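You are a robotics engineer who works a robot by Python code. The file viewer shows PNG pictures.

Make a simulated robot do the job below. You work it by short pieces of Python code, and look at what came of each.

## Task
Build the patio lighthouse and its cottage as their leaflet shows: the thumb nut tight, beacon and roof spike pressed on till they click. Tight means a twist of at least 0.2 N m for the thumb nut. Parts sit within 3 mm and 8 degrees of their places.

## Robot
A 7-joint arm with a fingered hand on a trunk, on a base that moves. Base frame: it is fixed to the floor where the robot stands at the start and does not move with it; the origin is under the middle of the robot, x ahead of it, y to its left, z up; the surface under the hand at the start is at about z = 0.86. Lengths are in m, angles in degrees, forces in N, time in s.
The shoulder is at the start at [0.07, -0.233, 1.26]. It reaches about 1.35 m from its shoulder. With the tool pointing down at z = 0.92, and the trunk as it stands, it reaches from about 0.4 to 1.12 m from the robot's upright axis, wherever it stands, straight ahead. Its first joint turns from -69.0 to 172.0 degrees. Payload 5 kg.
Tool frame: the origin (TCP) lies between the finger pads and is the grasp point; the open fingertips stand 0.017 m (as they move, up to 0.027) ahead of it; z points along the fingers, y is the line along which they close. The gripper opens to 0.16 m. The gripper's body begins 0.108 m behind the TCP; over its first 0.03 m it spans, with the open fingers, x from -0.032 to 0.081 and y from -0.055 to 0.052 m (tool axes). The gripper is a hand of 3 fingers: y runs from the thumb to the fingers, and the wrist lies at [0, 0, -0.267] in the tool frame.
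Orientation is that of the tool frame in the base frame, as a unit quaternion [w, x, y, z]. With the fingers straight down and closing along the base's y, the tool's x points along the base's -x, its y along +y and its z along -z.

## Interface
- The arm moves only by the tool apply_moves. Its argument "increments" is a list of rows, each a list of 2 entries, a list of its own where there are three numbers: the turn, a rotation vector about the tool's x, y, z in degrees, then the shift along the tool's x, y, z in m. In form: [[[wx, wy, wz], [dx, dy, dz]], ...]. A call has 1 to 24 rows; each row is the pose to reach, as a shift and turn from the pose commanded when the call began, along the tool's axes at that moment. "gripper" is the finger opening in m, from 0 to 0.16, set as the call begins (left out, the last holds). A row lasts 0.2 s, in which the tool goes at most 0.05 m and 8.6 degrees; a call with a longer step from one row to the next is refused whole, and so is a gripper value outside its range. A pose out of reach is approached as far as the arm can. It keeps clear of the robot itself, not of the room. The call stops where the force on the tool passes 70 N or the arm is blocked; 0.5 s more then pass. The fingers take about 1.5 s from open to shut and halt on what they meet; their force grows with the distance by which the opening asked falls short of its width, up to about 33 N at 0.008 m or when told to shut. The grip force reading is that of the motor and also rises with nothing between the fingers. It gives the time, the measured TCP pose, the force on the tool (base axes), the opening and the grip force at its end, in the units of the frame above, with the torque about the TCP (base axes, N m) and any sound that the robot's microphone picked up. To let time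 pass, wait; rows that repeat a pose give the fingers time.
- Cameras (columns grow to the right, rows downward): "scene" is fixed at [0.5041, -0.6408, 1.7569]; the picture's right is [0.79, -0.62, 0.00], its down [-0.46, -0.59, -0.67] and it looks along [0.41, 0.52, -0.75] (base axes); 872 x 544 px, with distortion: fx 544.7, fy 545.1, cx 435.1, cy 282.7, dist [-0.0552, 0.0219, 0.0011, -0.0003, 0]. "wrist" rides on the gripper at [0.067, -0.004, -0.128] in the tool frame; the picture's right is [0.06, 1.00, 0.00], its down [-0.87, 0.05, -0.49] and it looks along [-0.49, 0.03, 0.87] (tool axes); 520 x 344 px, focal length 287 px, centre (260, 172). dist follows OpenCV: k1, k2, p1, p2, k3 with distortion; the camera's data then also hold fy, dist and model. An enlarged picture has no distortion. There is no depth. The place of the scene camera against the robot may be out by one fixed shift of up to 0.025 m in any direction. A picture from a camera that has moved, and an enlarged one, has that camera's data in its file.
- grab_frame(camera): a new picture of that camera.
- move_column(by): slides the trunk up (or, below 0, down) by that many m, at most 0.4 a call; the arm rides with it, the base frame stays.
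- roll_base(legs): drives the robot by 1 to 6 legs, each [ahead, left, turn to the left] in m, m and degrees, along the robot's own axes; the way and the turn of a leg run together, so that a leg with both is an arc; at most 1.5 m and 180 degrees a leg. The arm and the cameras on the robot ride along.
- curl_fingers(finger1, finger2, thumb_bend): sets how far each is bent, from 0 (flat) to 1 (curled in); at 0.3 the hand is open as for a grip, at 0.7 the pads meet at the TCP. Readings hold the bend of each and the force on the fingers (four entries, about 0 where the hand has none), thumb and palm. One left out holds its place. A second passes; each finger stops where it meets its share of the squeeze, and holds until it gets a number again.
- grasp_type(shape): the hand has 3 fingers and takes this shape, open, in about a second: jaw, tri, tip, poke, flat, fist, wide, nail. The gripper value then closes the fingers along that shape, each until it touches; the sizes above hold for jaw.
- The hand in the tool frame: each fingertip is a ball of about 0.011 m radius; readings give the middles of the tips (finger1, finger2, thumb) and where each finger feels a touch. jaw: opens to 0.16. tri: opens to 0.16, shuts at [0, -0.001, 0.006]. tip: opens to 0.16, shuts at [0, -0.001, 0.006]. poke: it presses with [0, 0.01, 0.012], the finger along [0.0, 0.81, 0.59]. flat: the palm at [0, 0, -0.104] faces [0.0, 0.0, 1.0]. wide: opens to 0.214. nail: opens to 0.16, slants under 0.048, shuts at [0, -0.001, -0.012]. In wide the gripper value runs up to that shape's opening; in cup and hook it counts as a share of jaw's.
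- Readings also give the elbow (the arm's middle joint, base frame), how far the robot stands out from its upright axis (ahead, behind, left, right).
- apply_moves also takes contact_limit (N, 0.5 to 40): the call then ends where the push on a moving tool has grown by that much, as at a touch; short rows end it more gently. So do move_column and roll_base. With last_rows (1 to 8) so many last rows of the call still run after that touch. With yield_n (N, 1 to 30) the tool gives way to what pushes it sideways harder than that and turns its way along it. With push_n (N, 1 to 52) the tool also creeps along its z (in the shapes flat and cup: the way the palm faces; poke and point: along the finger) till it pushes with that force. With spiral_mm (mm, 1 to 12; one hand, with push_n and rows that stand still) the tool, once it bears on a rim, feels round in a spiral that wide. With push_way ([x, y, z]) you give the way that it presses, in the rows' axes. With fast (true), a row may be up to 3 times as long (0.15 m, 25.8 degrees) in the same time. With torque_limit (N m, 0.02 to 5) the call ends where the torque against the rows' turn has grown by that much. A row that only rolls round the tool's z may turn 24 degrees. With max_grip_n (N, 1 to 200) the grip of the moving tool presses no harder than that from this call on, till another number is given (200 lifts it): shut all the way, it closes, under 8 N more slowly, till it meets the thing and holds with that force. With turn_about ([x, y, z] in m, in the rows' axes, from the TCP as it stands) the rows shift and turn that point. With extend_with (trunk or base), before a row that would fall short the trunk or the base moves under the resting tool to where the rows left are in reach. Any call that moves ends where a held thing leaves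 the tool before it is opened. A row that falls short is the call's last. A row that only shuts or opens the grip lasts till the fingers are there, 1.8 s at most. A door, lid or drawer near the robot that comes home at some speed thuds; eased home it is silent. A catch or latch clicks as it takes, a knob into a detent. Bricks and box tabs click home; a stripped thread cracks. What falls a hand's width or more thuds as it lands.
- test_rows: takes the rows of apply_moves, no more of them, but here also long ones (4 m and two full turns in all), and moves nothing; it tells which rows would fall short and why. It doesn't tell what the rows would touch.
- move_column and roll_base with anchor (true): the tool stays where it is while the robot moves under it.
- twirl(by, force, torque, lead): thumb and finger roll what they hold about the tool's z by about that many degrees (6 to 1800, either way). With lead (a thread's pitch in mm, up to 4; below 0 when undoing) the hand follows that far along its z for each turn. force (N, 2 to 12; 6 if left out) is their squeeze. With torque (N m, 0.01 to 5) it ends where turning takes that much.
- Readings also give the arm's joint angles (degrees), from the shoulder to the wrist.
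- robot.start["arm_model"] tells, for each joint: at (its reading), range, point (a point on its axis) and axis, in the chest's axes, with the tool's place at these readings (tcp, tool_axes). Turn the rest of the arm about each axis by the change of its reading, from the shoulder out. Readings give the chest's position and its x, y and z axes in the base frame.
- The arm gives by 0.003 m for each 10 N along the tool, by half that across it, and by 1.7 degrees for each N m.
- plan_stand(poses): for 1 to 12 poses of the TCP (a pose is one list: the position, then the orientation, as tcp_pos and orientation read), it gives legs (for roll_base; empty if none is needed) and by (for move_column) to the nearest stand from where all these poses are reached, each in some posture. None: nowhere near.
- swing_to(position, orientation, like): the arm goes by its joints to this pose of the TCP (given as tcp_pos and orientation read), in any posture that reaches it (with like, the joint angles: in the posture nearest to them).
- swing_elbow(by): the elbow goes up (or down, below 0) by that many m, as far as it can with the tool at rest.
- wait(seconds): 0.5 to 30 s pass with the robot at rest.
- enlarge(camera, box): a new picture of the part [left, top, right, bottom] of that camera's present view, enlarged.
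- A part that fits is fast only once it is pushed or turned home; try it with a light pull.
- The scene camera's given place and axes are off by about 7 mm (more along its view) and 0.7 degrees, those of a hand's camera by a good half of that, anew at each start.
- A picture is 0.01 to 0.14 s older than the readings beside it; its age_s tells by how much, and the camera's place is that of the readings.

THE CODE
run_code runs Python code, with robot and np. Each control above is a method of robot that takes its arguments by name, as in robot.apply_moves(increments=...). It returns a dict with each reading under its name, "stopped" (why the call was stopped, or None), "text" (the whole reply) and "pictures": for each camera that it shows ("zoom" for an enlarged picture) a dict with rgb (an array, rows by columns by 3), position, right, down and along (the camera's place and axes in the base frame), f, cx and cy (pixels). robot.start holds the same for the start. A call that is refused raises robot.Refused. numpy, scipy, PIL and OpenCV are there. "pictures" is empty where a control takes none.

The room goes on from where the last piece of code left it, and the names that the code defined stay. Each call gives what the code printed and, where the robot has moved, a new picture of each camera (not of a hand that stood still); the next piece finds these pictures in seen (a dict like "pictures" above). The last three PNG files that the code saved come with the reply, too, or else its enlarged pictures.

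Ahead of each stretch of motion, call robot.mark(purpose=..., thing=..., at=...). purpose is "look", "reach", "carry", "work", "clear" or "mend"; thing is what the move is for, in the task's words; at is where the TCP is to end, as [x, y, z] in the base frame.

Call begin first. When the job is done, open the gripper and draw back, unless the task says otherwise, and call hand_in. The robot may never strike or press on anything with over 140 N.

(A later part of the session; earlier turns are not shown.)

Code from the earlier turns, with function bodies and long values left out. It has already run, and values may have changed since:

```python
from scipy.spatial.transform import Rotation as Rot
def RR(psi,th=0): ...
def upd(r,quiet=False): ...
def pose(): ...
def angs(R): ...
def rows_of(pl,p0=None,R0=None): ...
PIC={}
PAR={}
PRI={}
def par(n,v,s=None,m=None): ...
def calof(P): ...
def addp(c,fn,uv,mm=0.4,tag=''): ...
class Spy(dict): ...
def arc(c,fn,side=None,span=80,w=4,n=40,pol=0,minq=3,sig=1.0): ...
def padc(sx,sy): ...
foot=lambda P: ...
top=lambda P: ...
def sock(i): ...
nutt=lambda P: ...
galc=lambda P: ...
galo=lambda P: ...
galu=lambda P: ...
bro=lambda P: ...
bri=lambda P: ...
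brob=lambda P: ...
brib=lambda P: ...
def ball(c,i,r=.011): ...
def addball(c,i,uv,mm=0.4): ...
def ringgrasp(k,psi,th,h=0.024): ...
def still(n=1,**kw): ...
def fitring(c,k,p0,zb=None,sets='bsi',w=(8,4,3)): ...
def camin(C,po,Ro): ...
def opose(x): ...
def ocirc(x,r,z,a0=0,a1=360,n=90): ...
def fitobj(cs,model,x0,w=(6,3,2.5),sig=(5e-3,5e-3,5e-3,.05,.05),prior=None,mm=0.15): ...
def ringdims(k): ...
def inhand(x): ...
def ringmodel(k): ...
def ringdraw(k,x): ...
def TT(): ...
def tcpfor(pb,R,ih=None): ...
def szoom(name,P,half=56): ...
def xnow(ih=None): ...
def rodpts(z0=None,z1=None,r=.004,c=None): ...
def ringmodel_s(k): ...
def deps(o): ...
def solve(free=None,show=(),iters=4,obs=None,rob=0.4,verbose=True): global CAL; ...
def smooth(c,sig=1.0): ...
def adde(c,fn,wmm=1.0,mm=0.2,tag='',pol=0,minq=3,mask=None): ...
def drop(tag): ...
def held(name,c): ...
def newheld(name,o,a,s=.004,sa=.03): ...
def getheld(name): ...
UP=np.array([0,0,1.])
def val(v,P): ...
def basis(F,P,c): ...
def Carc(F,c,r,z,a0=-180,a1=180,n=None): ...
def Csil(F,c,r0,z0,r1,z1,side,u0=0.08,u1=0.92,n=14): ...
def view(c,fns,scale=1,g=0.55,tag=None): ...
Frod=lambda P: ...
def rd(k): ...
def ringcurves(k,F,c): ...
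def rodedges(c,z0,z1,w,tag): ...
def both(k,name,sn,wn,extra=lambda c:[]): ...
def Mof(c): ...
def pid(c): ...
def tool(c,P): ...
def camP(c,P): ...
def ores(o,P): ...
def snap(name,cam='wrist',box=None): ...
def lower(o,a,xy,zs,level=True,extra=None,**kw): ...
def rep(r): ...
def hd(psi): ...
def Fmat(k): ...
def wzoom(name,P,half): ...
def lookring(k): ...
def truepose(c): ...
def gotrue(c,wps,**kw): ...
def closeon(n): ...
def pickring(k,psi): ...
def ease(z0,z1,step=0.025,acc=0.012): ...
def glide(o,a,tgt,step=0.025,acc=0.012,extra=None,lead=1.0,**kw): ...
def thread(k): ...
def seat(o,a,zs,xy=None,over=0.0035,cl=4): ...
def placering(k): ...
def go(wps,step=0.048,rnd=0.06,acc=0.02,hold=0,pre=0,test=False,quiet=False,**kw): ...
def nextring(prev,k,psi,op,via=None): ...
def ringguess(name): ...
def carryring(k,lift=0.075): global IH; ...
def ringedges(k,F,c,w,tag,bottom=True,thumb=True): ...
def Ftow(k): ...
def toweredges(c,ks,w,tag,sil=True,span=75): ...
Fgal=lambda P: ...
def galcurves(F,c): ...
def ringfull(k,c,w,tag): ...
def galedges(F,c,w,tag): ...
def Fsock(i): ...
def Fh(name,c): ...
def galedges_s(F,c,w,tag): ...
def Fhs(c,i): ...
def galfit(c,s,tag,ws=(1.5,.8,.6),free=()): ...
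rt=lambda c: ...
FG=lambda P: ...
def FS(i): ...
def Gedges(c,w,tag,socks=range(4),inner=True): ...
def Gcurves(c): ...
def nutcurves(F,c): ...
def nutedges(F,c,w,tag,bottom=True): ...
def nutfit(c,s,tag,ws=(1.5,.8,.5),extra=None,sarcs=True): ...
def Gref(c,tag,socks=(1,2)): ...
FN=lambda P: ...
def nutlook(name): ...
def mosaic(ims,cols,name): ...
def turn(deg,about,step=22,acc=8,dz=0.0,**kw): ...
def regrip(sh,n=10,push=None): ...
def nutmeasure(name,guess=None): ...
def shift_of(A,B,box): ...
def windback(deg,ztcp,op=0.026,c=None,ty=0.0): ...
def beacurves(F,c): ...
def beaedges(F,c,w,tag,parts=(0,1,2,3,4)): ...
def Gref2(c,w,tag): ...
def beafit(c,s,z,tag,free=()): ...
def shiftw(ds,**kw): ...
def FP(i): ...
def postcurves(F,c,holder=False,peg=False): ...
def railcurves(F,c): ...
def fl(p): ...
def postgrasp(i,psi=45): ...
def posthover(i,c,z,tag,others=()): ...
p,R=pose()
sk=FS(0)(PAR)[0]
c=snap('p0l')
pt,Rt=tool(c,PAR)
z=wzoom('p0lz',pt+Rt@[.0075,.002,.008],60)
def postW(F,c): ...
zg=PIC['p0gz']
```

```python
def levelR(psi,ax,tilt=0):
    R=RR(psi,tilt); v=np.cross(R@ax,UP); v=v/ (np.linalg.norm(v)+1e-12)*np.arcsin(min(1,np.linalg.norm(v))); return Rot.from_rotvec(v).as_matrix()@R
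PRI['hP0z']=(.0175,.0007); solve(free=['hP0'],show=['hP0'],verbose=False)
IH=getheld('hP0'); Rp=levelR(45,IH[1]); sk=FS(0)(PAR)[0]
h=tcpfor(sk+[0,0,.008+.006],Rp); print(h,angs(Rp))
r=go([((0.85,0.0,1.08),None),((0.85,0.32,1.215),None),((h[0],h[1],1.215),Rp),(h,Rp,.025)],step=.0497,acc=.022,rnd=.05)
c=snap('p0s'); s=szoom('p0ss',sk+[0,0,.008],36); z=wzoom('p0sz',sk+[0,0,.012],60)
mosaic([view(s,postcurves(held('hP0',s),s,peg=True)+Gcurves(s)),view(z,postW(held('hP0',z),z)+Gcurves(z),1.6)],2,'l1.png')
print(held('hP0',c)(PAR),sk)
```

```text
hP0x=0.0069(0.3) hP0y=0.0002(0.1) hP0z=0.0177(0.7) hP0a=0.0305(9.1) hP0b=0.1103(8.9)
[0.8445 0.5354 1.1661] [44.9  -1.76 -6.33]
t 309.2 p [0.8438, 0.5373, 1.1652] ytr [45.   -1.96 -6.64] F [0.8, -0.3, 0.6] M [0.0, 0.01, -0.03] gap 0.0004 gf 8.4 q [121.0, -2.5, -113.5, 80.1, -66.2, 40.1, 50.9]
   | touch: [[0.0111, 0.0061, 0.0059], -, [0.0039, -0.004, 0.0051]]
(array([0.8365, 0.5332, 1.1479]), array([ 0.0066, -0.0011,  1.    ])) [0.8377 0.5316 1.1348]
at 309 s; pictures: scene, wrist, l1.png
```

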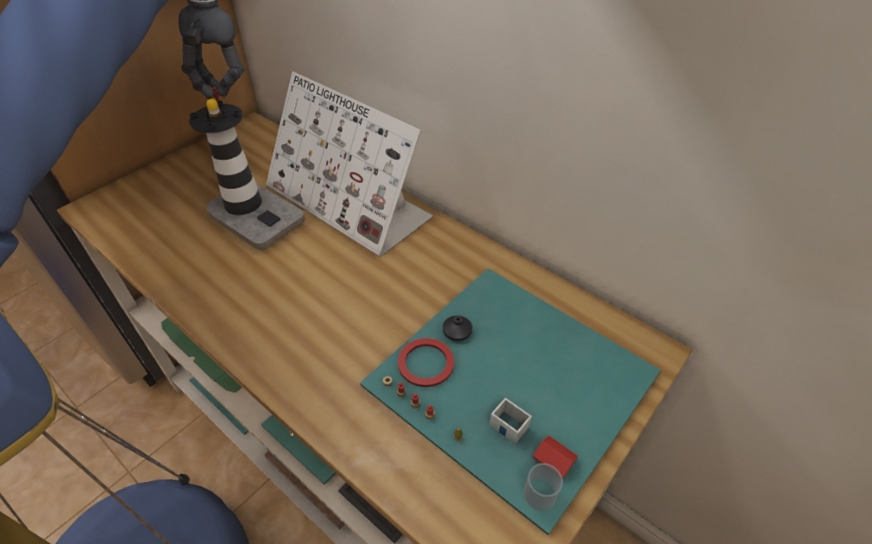

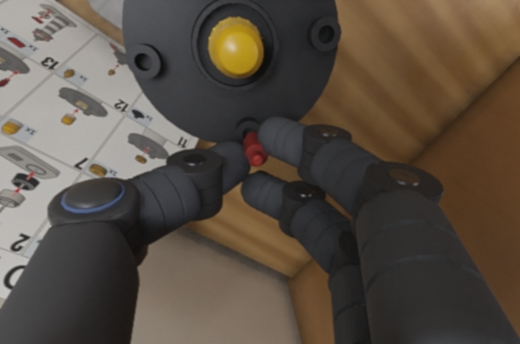

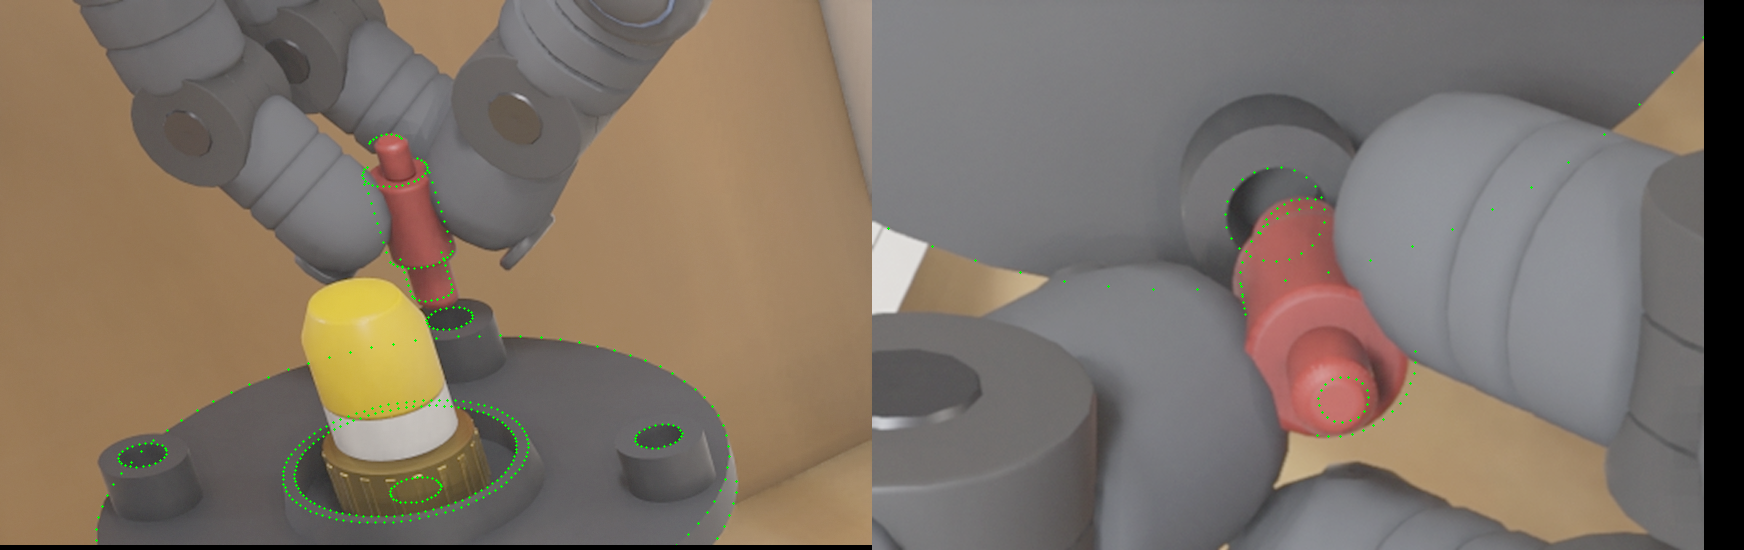

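```python
def postS(F,c,parts=None):
    pg=lambda P:-P['pgl']
    L=[Carc(F,c,'por',0,-60,60,n=10),Carc(F,c,'por','poh',60,130,n=8),Carc(F,c,'por','poh',-130,-60,n=8),Carc(F,c,'pit','piH',100,260,n=8),
       Csil(F,c,'pir','poh','pir','piH',1,.4,.75,n=4),Csil(F,c,'pir','poh','pir','piH',-1,.4,.75,n=4),
       Csil(F,c,'pgr',pg,'pgr',0,1,.05,.6,n=6),Csil(F,c,'pgr',pg,'pgr',0,-1,.05,.6,n=6),Carc(F,c,'pgt',lambda P:-P['pgL'],-60,60,n=8)]
    return L if parts is None else [L[i] for i in parts]
par('pgt',.003,.0005); par('pgL',.009,.001)
def sockref(c,z,k,w,tag,socks=()):
    adde(z,Carc(FS(k),z,'sockr',0,-10,100,n=14),w,tag=tag+'k',minq=2)
    for i in socks: adde(c,Carc(FS(i),c,'sockr',0,n=24),max(w,.7),tag=tag+'k%d'%i,minq=2)
    adde(c,Carc(FG,c,'gir','gih',n=40),max(w,.6),tag=tag+'gi',minq=2,mask=lambda u,v:v<105)
    adde(c,Carc(FG,c,'galr',0,n=90),max(w,.7),tag=tag+'gr',minq=2,mask=lambda u,v:v<108)
def postfit(nm,k,c,s,z,tag,socks=(),parts=None,free=(),ws=(1.0,.6,.35)):
    for w in ws:
        drop(tag)
        for j,f in enumerate(postW(held(nm,z),z)): adde(z,f,min(w,.6) if j not in (2,) else .3,tag=tag+'w%d'%j,minq=1.5)
        for j,f in enumerate(postS(held(nm,s),s,parts)): adde(s,f,w,tag=tag+'s%d'%j,minq=2)
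        sockref(c,z,k,w,tag,socks)
        solve(free=[nm,pid(c)]+list(free),show=[nm,pid(c)]+list(free) if w==ws[-1] else (),verbose=w==ws[-1])
    o,a=held(nm,c)(PAR); sk=FS(k)(PAR)[0]; print('shoulder',o,'axis',a,'peg tip - socket (mm)',np.round((o-a*PAR['pgL']-sk)*1e3,2))
    mosaic([view(s,postS(held(nm,s),s,parts)+Gcurves(s)[-4:]),view(z,postW(held(nm,z),z)+Gcurves(z)[-4:],1.6),view(c,Gcurves(c),1.6)],2,'l1.png')
    return o,a
drop('p0l'); PRI['hP0z']=(.0175,.0015); PAR['hP0x']+=.0003; PAR['hP0y']-=.0003
o,a=postfit('hP0',0,c,s,z,'p0s',socks=(1,3),free=['pg'])
```

```text
bad: 
pgr=0.0038(0.1) pgl=0.0072(0.6) hP0x=0.0069(0.2) hP0y=-0.0004(0.1) hP0z=0.0177(0.3) hP0a=0.0042(10.9) hP0b=0.1215(6.5) q70_0=0.0001(0.1) q70_1=-0.0001(0.1) q70_2=0.0005(0.2) q70_3=-0.0001(1.2) q70_4=0.0003(1.2) q70_5=-0.0006(1.0) pgt=0.0031(0.5) pgL=0.0100(0.3)
shoulder [0.837  0.5326 1.1483] axis [0.0176 0.0256 0.9995] peg tip - socket (mm) [-0.9   0.79  3.59]
at 309 s; pictures: l1.png
```

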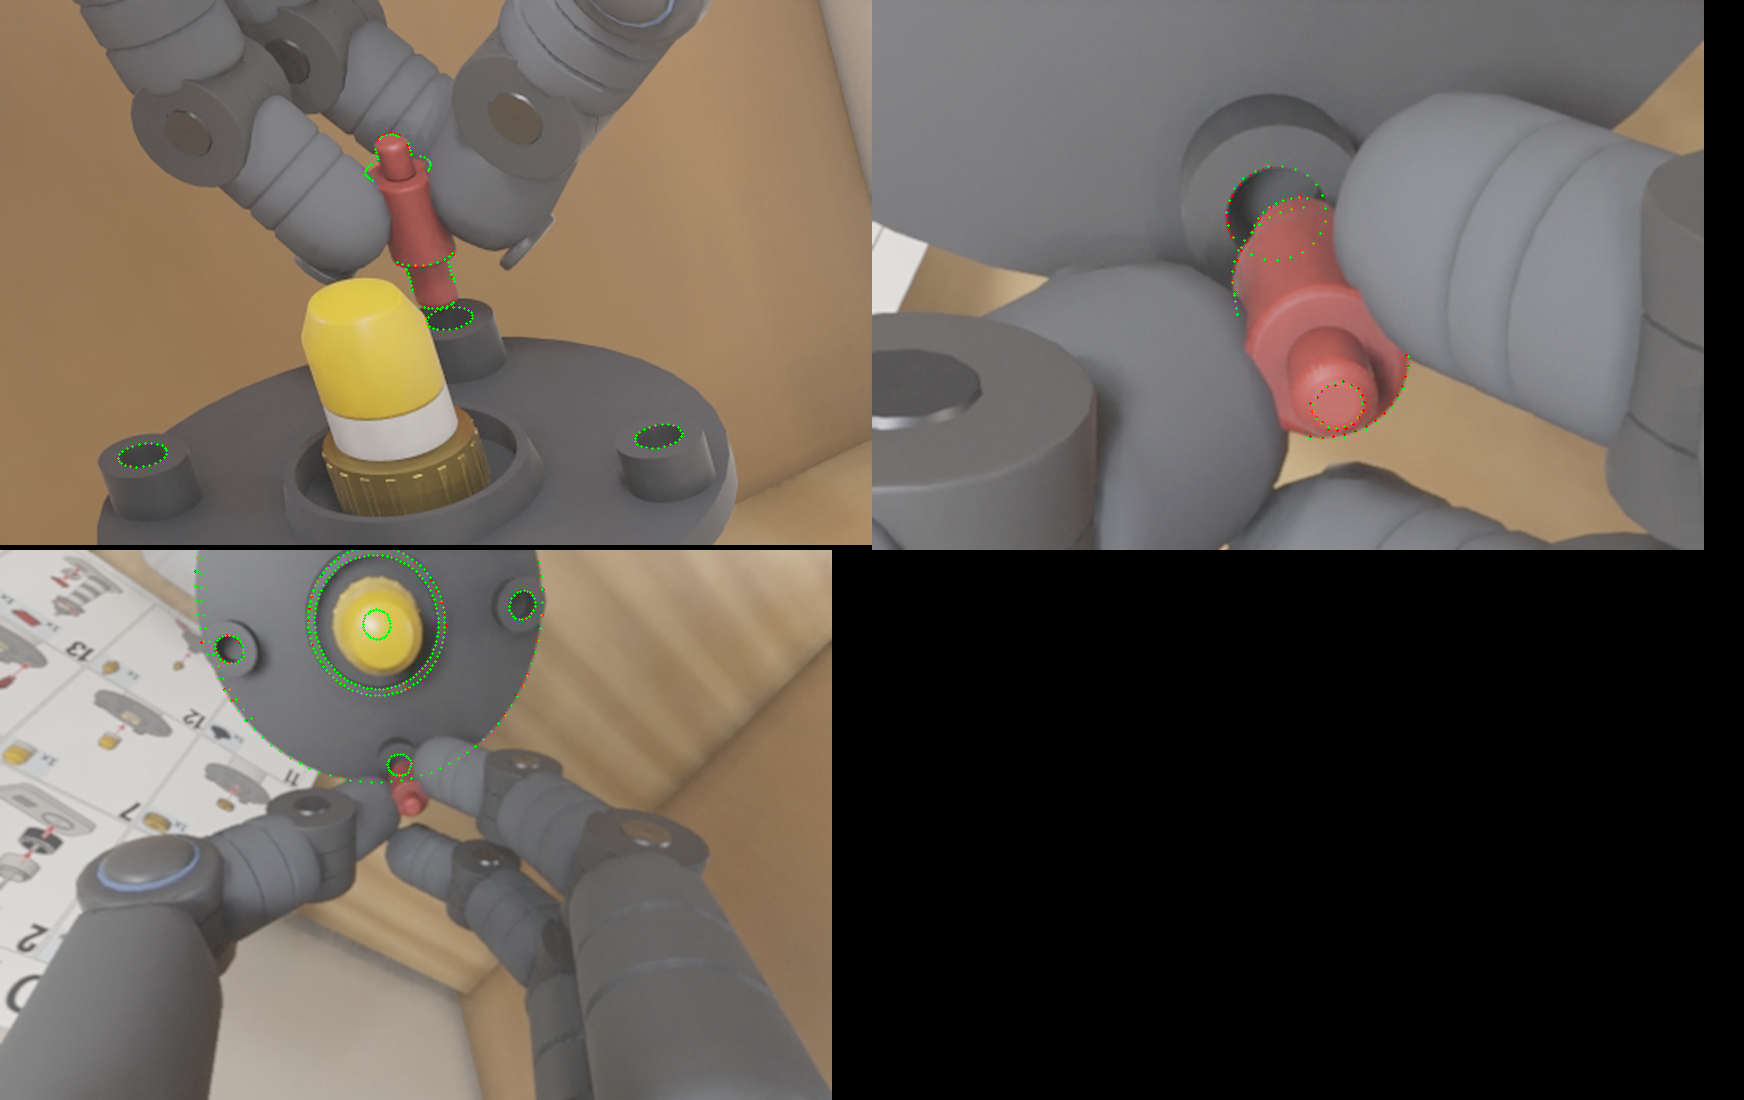

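```python
def postin(k,o,a,level=False,cl=2.5):
    sk=FS(k)(PAR)[0]; z0=pose()[0][2]; tip=o[2]-PAR['pgL']-sk[2]
    zs=[o[2]-tip*.4,o[2]-tip*.7]+list(np.arange(o[2]-tip,sk[2]-.002,-.002))
    r=lower(o,a,sk[:2]+(0 if level else a[:2]*.008),zs,level=level,contact_limit=cl)
    print('shoulder above socket top (mm): %.1f'%((o[2]+pose()[0][2]-z0-sk[2])*1e3)); return r
r=postin(0,o,a)
c=snap('p0i'); s=szoom('p0is',sk+[0,0,.008],36); z=wzoom('p0iz',sk+[0,0,.012],60)
mosaic([view(s,postS(FS(0),s,range(6))),view(z,postW(FS(0),z)[:3],1.6)],2,'l1.png')
```

```text
t 311.6 p [0.8451, 0.5363, 1.1528] ytr [45.   -1.96 -6.64] F [-1.9, -0.1, 1.3] M [0.0, 0.02, 0.02] gap 0.0009 gf 8.0 q [120.0, -2.4, -113.6, 80.3, -65.9, 39.1, 51.0]
   | touch: [[0.0106, 0.0065, 0.0055], -, [0.0039, -0.0046, 0.0051]]
   | stopped in row 8: the force on the tool changed by as much as was asked; the commanded pose now lies on the row's line, as far along as the tool got
shoulder above socket top (mm): 1.1
at 312 s; pictures: scene, wrist, l1.png
```

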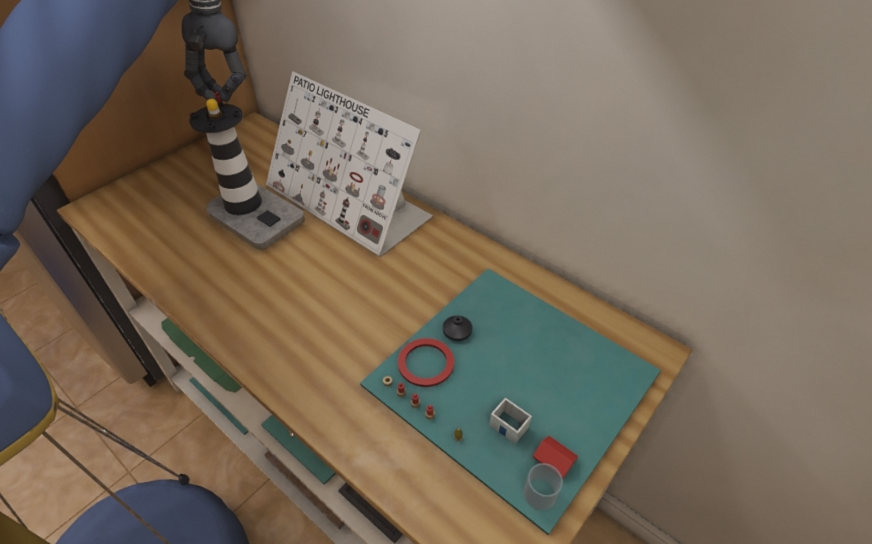

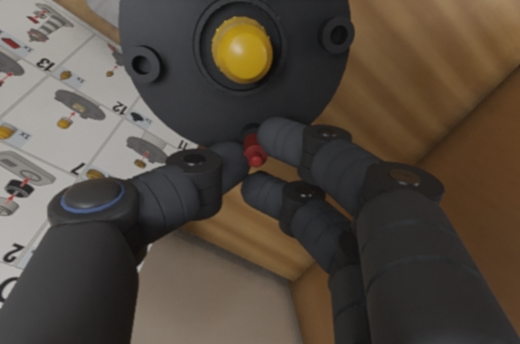

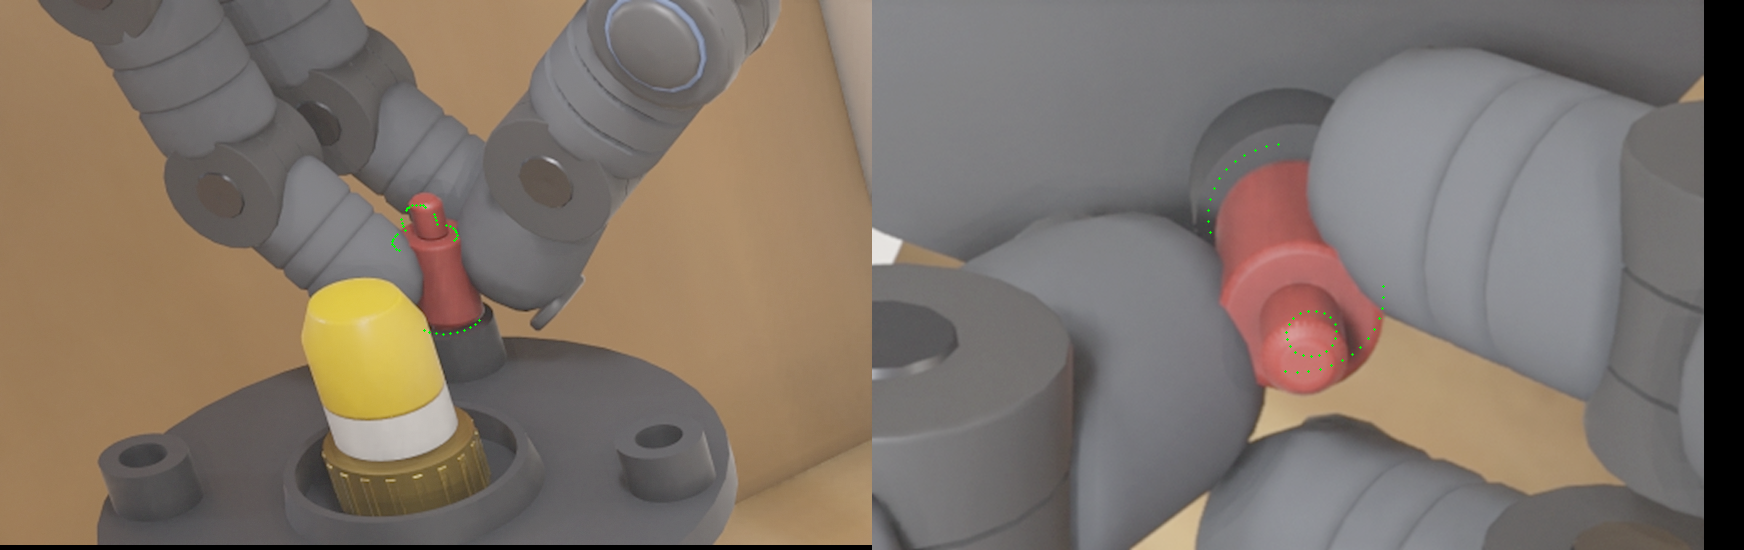

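```python
def postgrasp(i,psi=45):
    R=RR(psi); return np.array([PAR['P%dx'%i],PAR['P%dy'%i],PAR['zm']+.0215])-R@np.array([.007,.0015,.0055]),R
newheld('hP0i',*getheld('hP0'),s=.001,sa=.05)
for w in (.8,.4):
    drop('p0i')
    for j,f in enumerate(postW(held('hP0i',z),z)[:3]): adde(z,f,w if j!=2 else .4,tag='p0iw%d'%j,minq=1.5)
    for j,f in enumerate(postS(held('hP0i',s),s,range(6))): adde(s,f,w,tag='p0is%d'%j,minq=2)
    solve(free=['hP0i',pid(c)],verbose=False)
oo,aa=held('hP0i',c)(PAR); print(oo-sk,aa,oo[2]-PAR['Gz'])
assert oo[2]-PAR['Gz']<.0115
def leave(thing,dz=.045,gap=.028,side=(0,0,0),pre=2):
    p,R=pose(); robot.mark(purpose='clear',thing=thing,at=fl(p+[0,0,dz]))
    q=p+np.array(side); pl=[(q,R)]*pre+[(q+[0,0,h],R) for h in ease(0,dz,.025,.012)]
    return upd(robot.apply_moves(increments=rows_of(pl),gripper=gap))
def topost(i,psi=45):
    g,Rg=postgrasp(i,psi); robot.mark(purpose='reach',thing='red post',at=fl(g))
    r=go([((0.85,0.30,1.2),None),((0.86,0.0,1.07),None),(g+[0,0,.09],Rg),(g+[0,0,.028],Rg)],step=.0497,acc=.025)
    c=snap('p%dh'%i); z=wzoom('p%dhz'%i,FP(i)(PAR)[0]+[0,0,.008],60); return g,Rg,c,z
leave('red post',.05,side=(-.0005,0,0))
s=szoom('p0ds',sk+[0,0,.008],36)
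def FPs(k): return lambda P:(FS(k)(P)[0]+[0,0,.001],UP)
mosaic([view(s,postcurves(FPs(0),s))],1,'l1.png')
```

```text
[0.0002 0.0012 0.0008] [0.0554 0.0023 0.9985] 0.009816993516639227
t 314.1 p [0.8448, 0.535, 1.2043] ytr [44.91 -1.8  -6.45] F [0.5, -0.2, -1.1] M [-0.02, -0.01, 0.03] gap 0.0279 gf 0.0 q [123.1, -2.5, -112.6, 78.7, -68.5, 42.5, 49.1]
at 314 s; pictures: scene, wrist, l1.png
```

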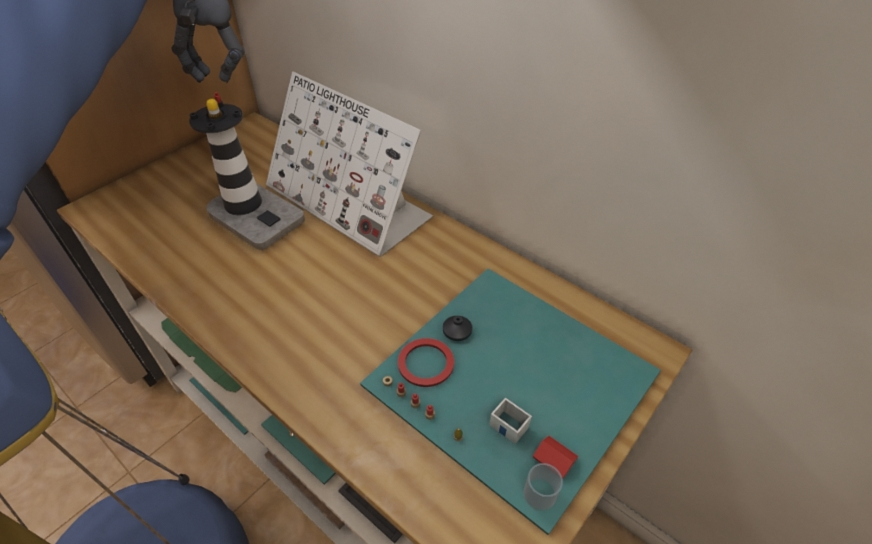

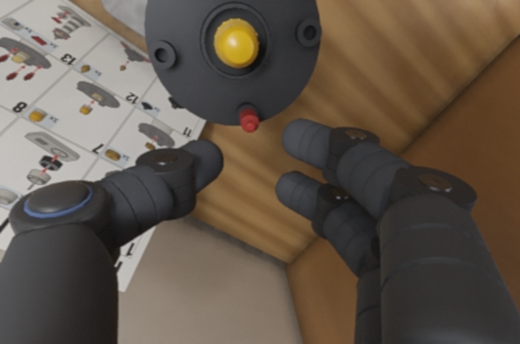

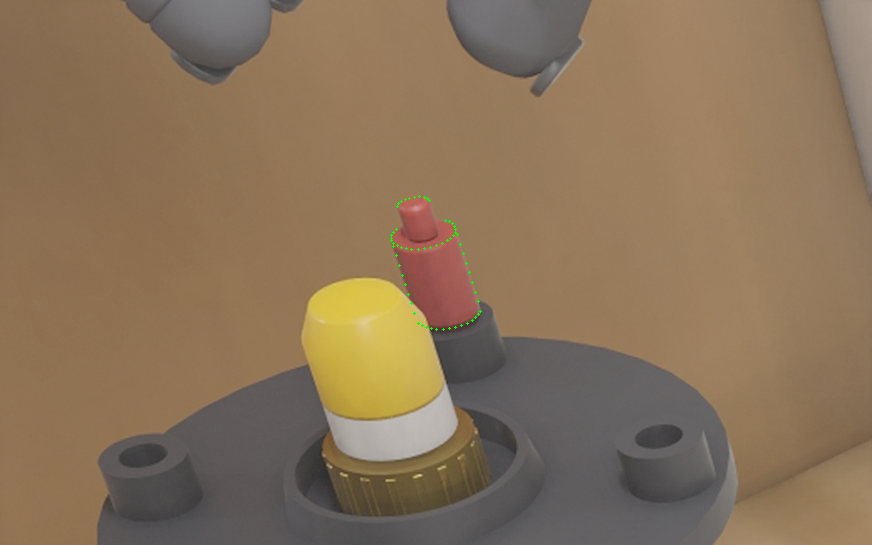

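```python
def postdown(i,g,Rg,c,z,others):
    posthover(i,c,z,'p%dh'%i,others)
    d=tool(c,PAR)[0]-pose()[0]; assert np.abs(d).max()<.003
    r=gotrue(c,[(g+[0,0,.016],Rg),(g,Rg)],step=.006,acc=.006,rnd=.005,contact_limit=4)
    c=snap('p%dg'%i); z=wzoom('p%dgz'%i,FP(i)(PAR)[0]+[0,0,.008],70)
    posthover(i,c,z,'p%dg'%i,others)
    pt,Rt=tool(c,PAR); t=Rt.T@(FP(i)(PAR)[0]+[0,0,.0115]-pt); print('post in tool',t)
    mosaic([view(z,postcurves(FP(i),z,True),1.6),view(c,postcurves(FP(i),c,True)+railcurves(Fmat('rail'),c),1.6)],2,'l1.png')
    return t,r
g,Rg,c,z=topost(1)
t,r=postdown(1,g,Rg,c,z,(2,3))
```

```text
t 319.1 p [0.8099, -0.1814, 0.9231] ytr [45.28 -0.06 -0.15] F [0.0, -0.3, -1.1] M [-0.01, 0.02, -0.01] gap 0.0285 gf 0.1 q [119.4, 67.8, -132.9, 120.9, -71.6, 1.5, 15.0]
bad: p1hr:0.62
q73_0=-0.0006(0.1) q73_1=-0.0007(0.1) q73_2=-0.0006(0.3) q73_3=0.0002(1.2) q73_4=-0.0000(1.2) q73_5=-0.0002(1.1)
true tcp [ 0.8083 -0.1817  0.9233] read [ 0.8099 -0.1814  0.9231]
t 320.9 p [0.8106, -0.1823, 0.8961] ytr [44.77 -0.19  0.17] F [-0.1, -0.4, 0.0] M [0.01, 0.0, 0.02] gap 0.0285 gf 0.1 q [113.1, 68.3, -128.9, 119.9, -71.0, -1.6, 14.6]
bad: p1gr:0.41
q74_0=-0.0007(0.1) q74_1=-0.0003(0.1) q74_2=-0.0003(0.3) q74_3=0.0001(1.2) q74_4=0.0001(1.2) q74_5=-0.0004(1.1)
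true tcp [ 0.8101 -0.1828  0.8953] read [ 0.8106 -0.1823  0.8961]
post in tool [0.008  0.0021 0.005 ]
at 321 s; pictures: scene, wrist, l1.png
```

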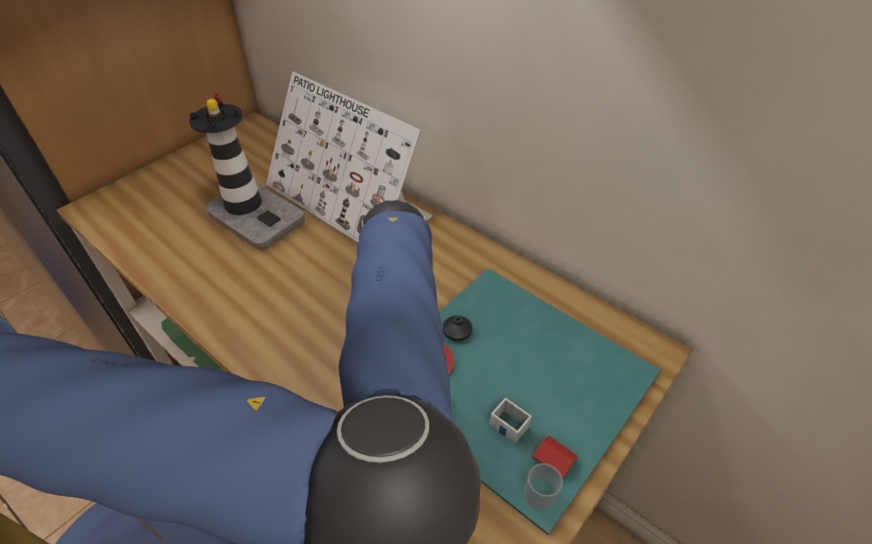

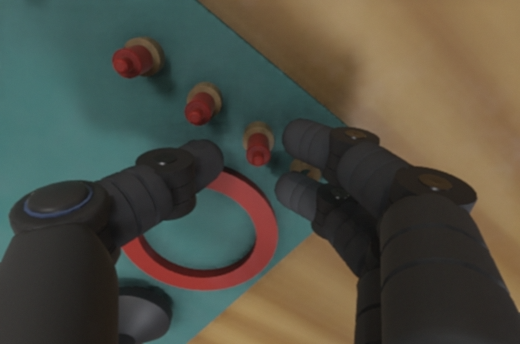

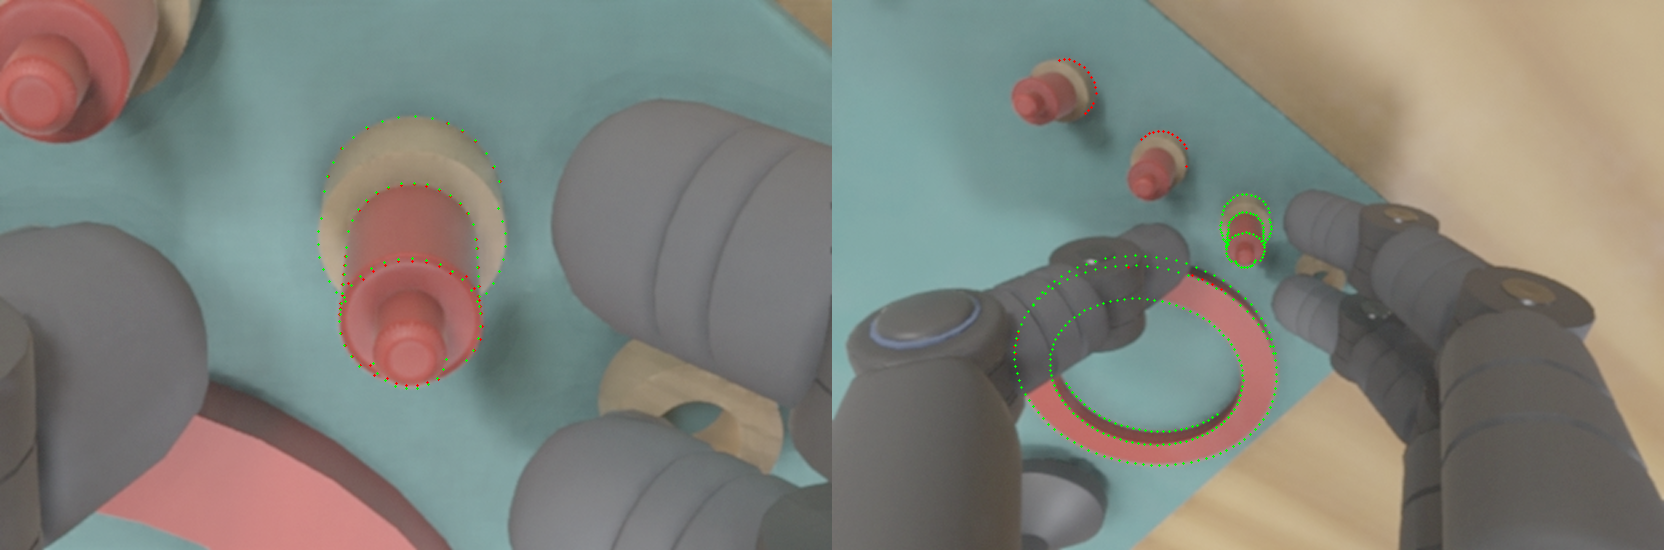

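```python
def postpick(i,k,t):
    r=regrip([t[0]-.007,t[1]-.0016,0],8)
    assert r['finger forces'][0]>3 and r['finger forces'][4]>3
    p,R=pose(); sk=FS(k)(PAR)[0]
    robot.mark(purpose='carry',thing='red post',at=fl(sk+[0,0,.017]))
    r=go([(p+[0,0,.014],R,.006),(p+[0,0,.045],R,.02)],step=.02,acc=.008,rnd=.004)
    c=snap('p%dl'%i); pt,Rt=tool(c,PAR); z=wzoom('p%dlz'%i,pt+Rt@[.0075,.002,.008],60)
    nm='hP%d'%i; newheld(nm,[.007,.0016,t[2]+.0115],[0,.0,-1],sa=.1); PRI[nm+'z']=(t[2]+.0115,.0007)
    for w in (1.5,.8,.5,.3):
        drop('p%dl'%i)
        for j,f in enumerate(postW(held(nm,z),z)):
            if w>1 and j in (2,3): continue
            adde(z,f,w if j!=2 else .3,tag='p%dl%d'%(i,j),minq=1.5)
        solve(free=[nm],show=[nm] if w==.3 else (),verbose=w==.3)
    mosaic([view(z,postW(held(nm,z),z),1.6),view(c,[],1.6)],2,'l1.png')
postpick(1,1,t)
```

```text
t 322.7 p [0.8097, -0.1829, 0.8959] ytr [44.77 -0.19  0.17] F [0.2, -0.1, 0.4] M [0.0, 0.0, 0.01] gap 0.0016 gf 6.1 q [113.1, 68.5, -128.9, 120.0, -71.1, -1.7, 14.6]
   | mean force: [-0.17, 0.11, 0.41]
   | touch: [[0.0105, 0.0081, 0.0069], -, [0.0029, -0.002, 0.0048]]
[[0.0152, 0.014, 0.0059], [-0.0151, 0.0071, 0.0039], [0.0005, -0.0122, 0.0042]] [4.9, 0.1, 0.0, 0.1, 4.5, 0.1]
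t 324.7 p [0.8091, -0.1846, 0.9408] ytr [44.77 -0.04  0.11] F [0.4, -0.2, 0.9] M [-0.02, 0.05, -0.02] gap 0.0006 gf 7.8 q [116.3, 69.5, -126.4, 121.2, -75.7, 1.3, 15.2]
   | touch: [[0.0098, 0.0071, 0.0061], -, [0.0032, -0.0021, 0.005]]
bad: 
hP1x=0.0074(0.3) hP1y=0.0018(0.1) hP1z=0.0163(0.7) hP1a=-0.0933(13.8) hP1b=0.0517(12.7)
at 325 s; pictures: scene, wrist, l1.png
```

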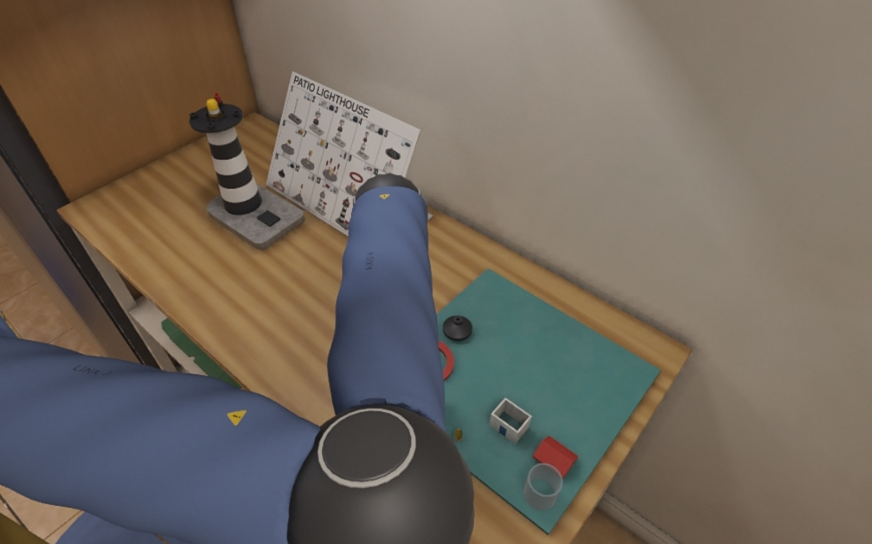

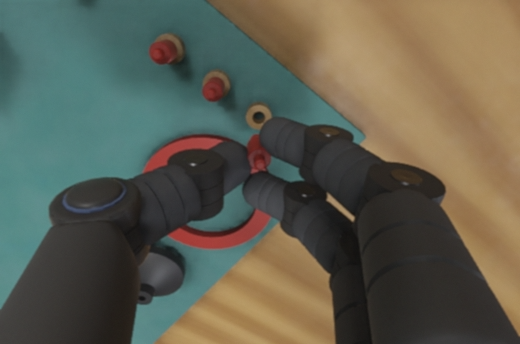

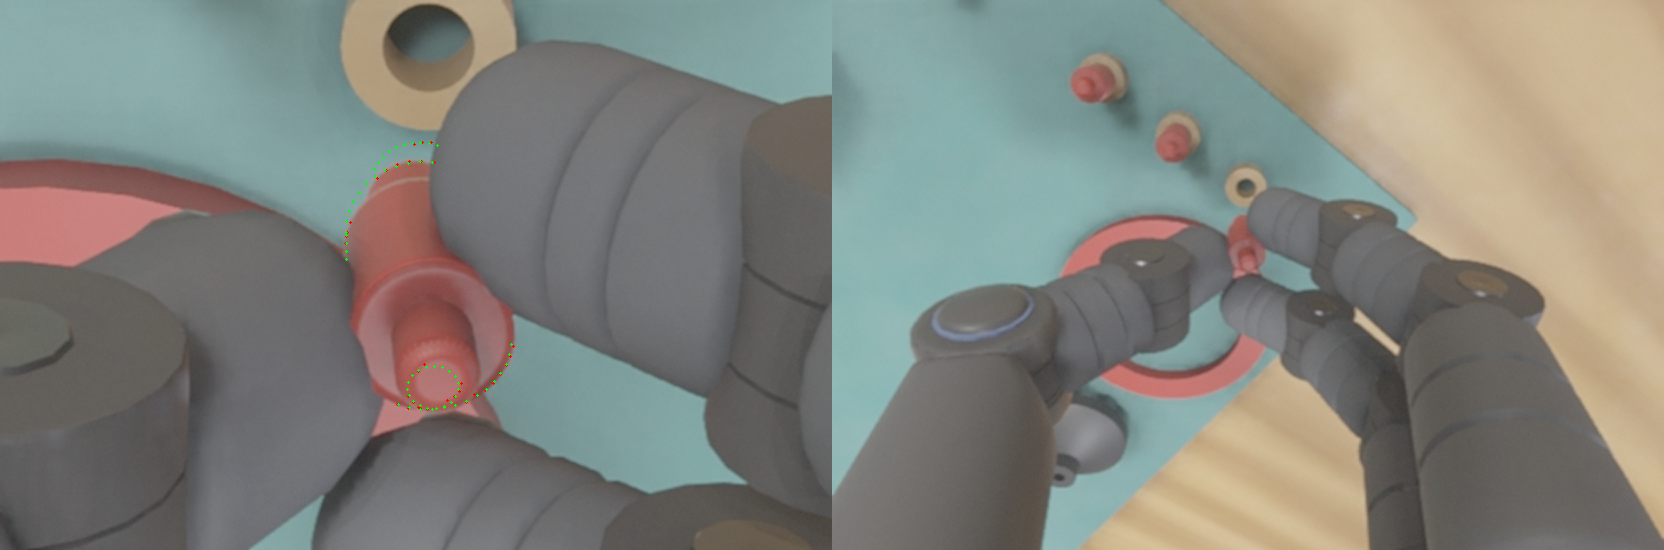

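```python
def postW(F,c): return [Carc(F,c,'por',0,45,88,n=8),Carc(F,c,'por','poh',165,265,n=14),Carc(F,c,'pit','piH',n=20),Carc(F,c,'pgr',lambda P:-P['pgl'],-5,45,n=8),Csil(F,c,'por',0,'por','poh',1,.03,.25,n=4)]
def heldpost(i,init=None):
    z=PIC['p%dlz'%i]; nm='hP%d'%i
    if init is not None:
        for k,v in zip('xyab',init): PAR[nm+k]=v
    for w in (1.3,.7,.4,.3):
        drop('p%dl'%i)
        for j,f in enumerate(postW(held(nm,z),z)):
            if w>.5 and j==2: continue
            adde(z,f,w if j!=2 else .3,tag='p%dl%d'%(i,j),minq=1.5)
        solve(free=[nm],show=[nm] if w==.3 else (),verbose=w==.3)
    return view(z,postW(held(nm,z),z),1.6)
im=heldpost(1,[.0065,.0018,-.02,.05]); mosaic([im],1,'l1.png')
```

```text
bad: 
hP1x=0.0061(0.3) hP1y=0.0018(0.1) hP1z=0.0165(0.7) hP1a=-0.0273(10.8) hP1b=0.0580(10.9)
at 325 s; pictures: l1.png
```

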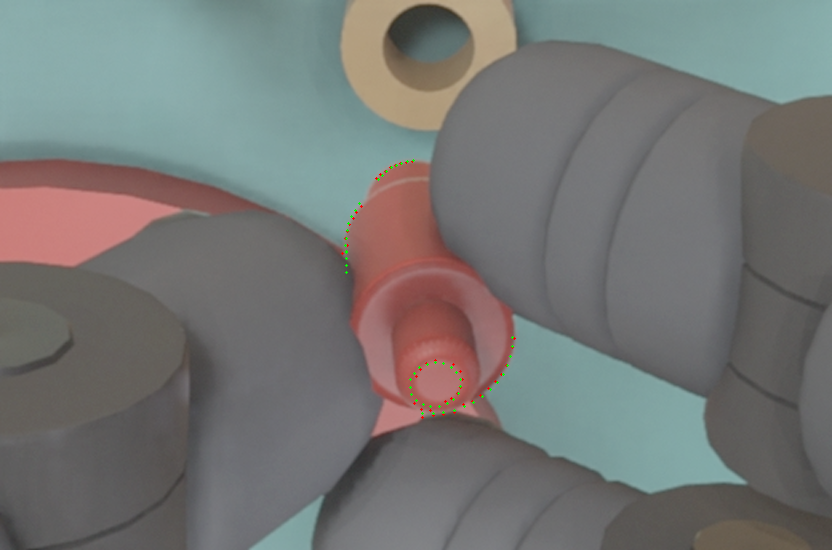

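```python
def postcarry(i,k,psi,via=None):
    global IH
    nm='hP%d'%i; IH=getheld(nm); Rp=levelR(psi,IH[1]); sk=FS(k)(PAR)[0]
    h=tcpfor(sk+[0,0,.010+.005],Rp); print(h,angs(Rp))
    via=via or (0.5*(h[0]+.85),0.32,1.215)
    r=go([((0.86,0.0,1.08),None),(via,None),((h[0],h[1],1.215),Rp),(h,Rp,.025)],step=.0497,acc=.022,rnd=.05)
    c=snap('p%ds'%i); s=szoom('p%dss'%i,sk+[0,0,.008],36); z=wzoom('p%dsz'%i,sk+[0,0,.012],60)
    drop('p%dl'%i); PRI[nm+'z']=(PAR[nm+'z'],.001); PRI[nm+'a']=(PAR[nm+'a'],.03); PRI[nm+'b']=(PAR[nm+'b'],.03)
    mosaic([view(s,postS(held(nm,s),s)+Gcurves(s)[-4:]),view(z,postW(held(nm,z),z)+Gcurves(z)[-4:],1.6),view(c,Gcurves(c),1.6)],2,'l0.png')
    return c,s,z
c,s,z=postcarry(1,1,92)
```

```text
[0.775  0.5249 1.1663] [92.05  1.56 -3.32]
t 329.8 p [0.7737, 0.5252, 1.1661] ytr [92.23  1.36 -3.38] F [-0.4, 0.1, -0.9] M [0.06, 0.0, -0.03] gap 0.0 gf 8.0 q [123.3, -1.3, -110.1, 91.0, -66.0, 35.5, 12.9]
   | touch: [[0.0093, 0.0068, 0.0064], -, [0.0035, -0.0032, 0.0047]]
at 330 s; pictures: scene, wrist, l0.png
```

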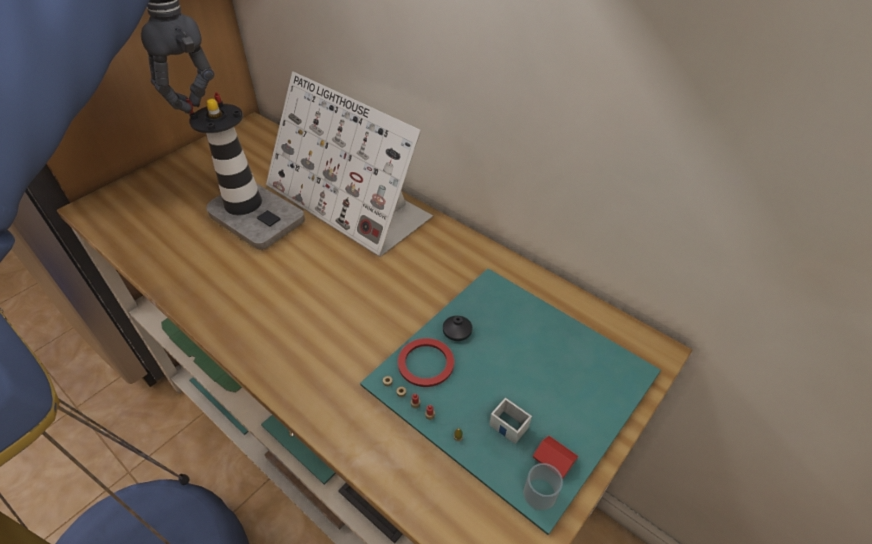

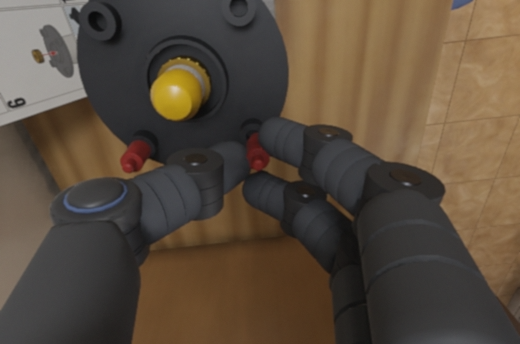

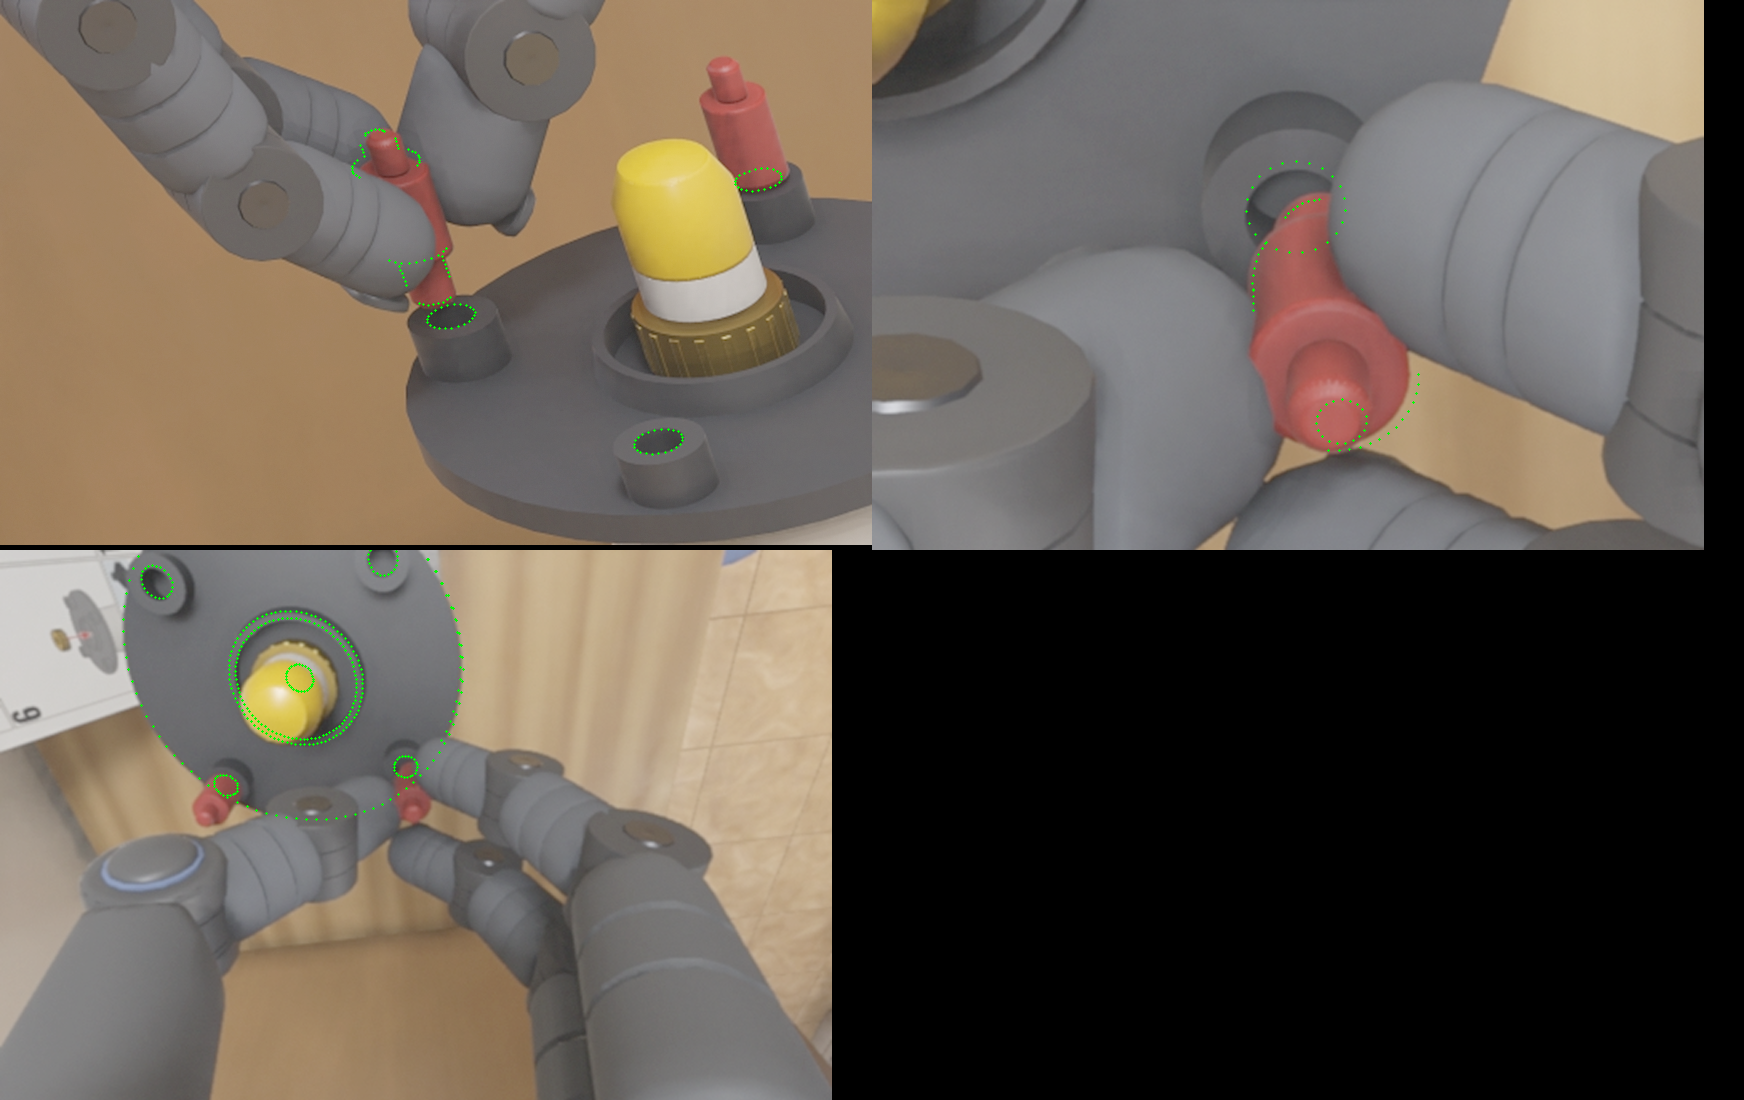

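```python
PAR['hP1y']-=.0005
o,a=postfit('hP1',1,c,s,z,'p1s',socks=(2,3),parts=[1,3,4,5,6,8],ws=(1.2,.8,.5,.35))
```

```text
bad: 
hP1x=0.0066(0.2) hP1y=0.0015(0.1) hP1z=0.0162(0.3) hP1a=-0.0685(8.2) hP1b=0.0200(5.3) q76_0=-0.0001(0.1) q76_1=-0.0006(0.1) q76_2=-0.0002(0.2) q76_3=-0.0001(1.2) q76_4=0.0002(1.2) q76_5=-0.0002(1.1)
shoulder [0.7707 0.5175 1.1497] axis [0.0368 0.0467 0.9982] peg tip - socket (mm) [-2.05 -2.06  5.01]
at 330 s; pictures: l1.png
```

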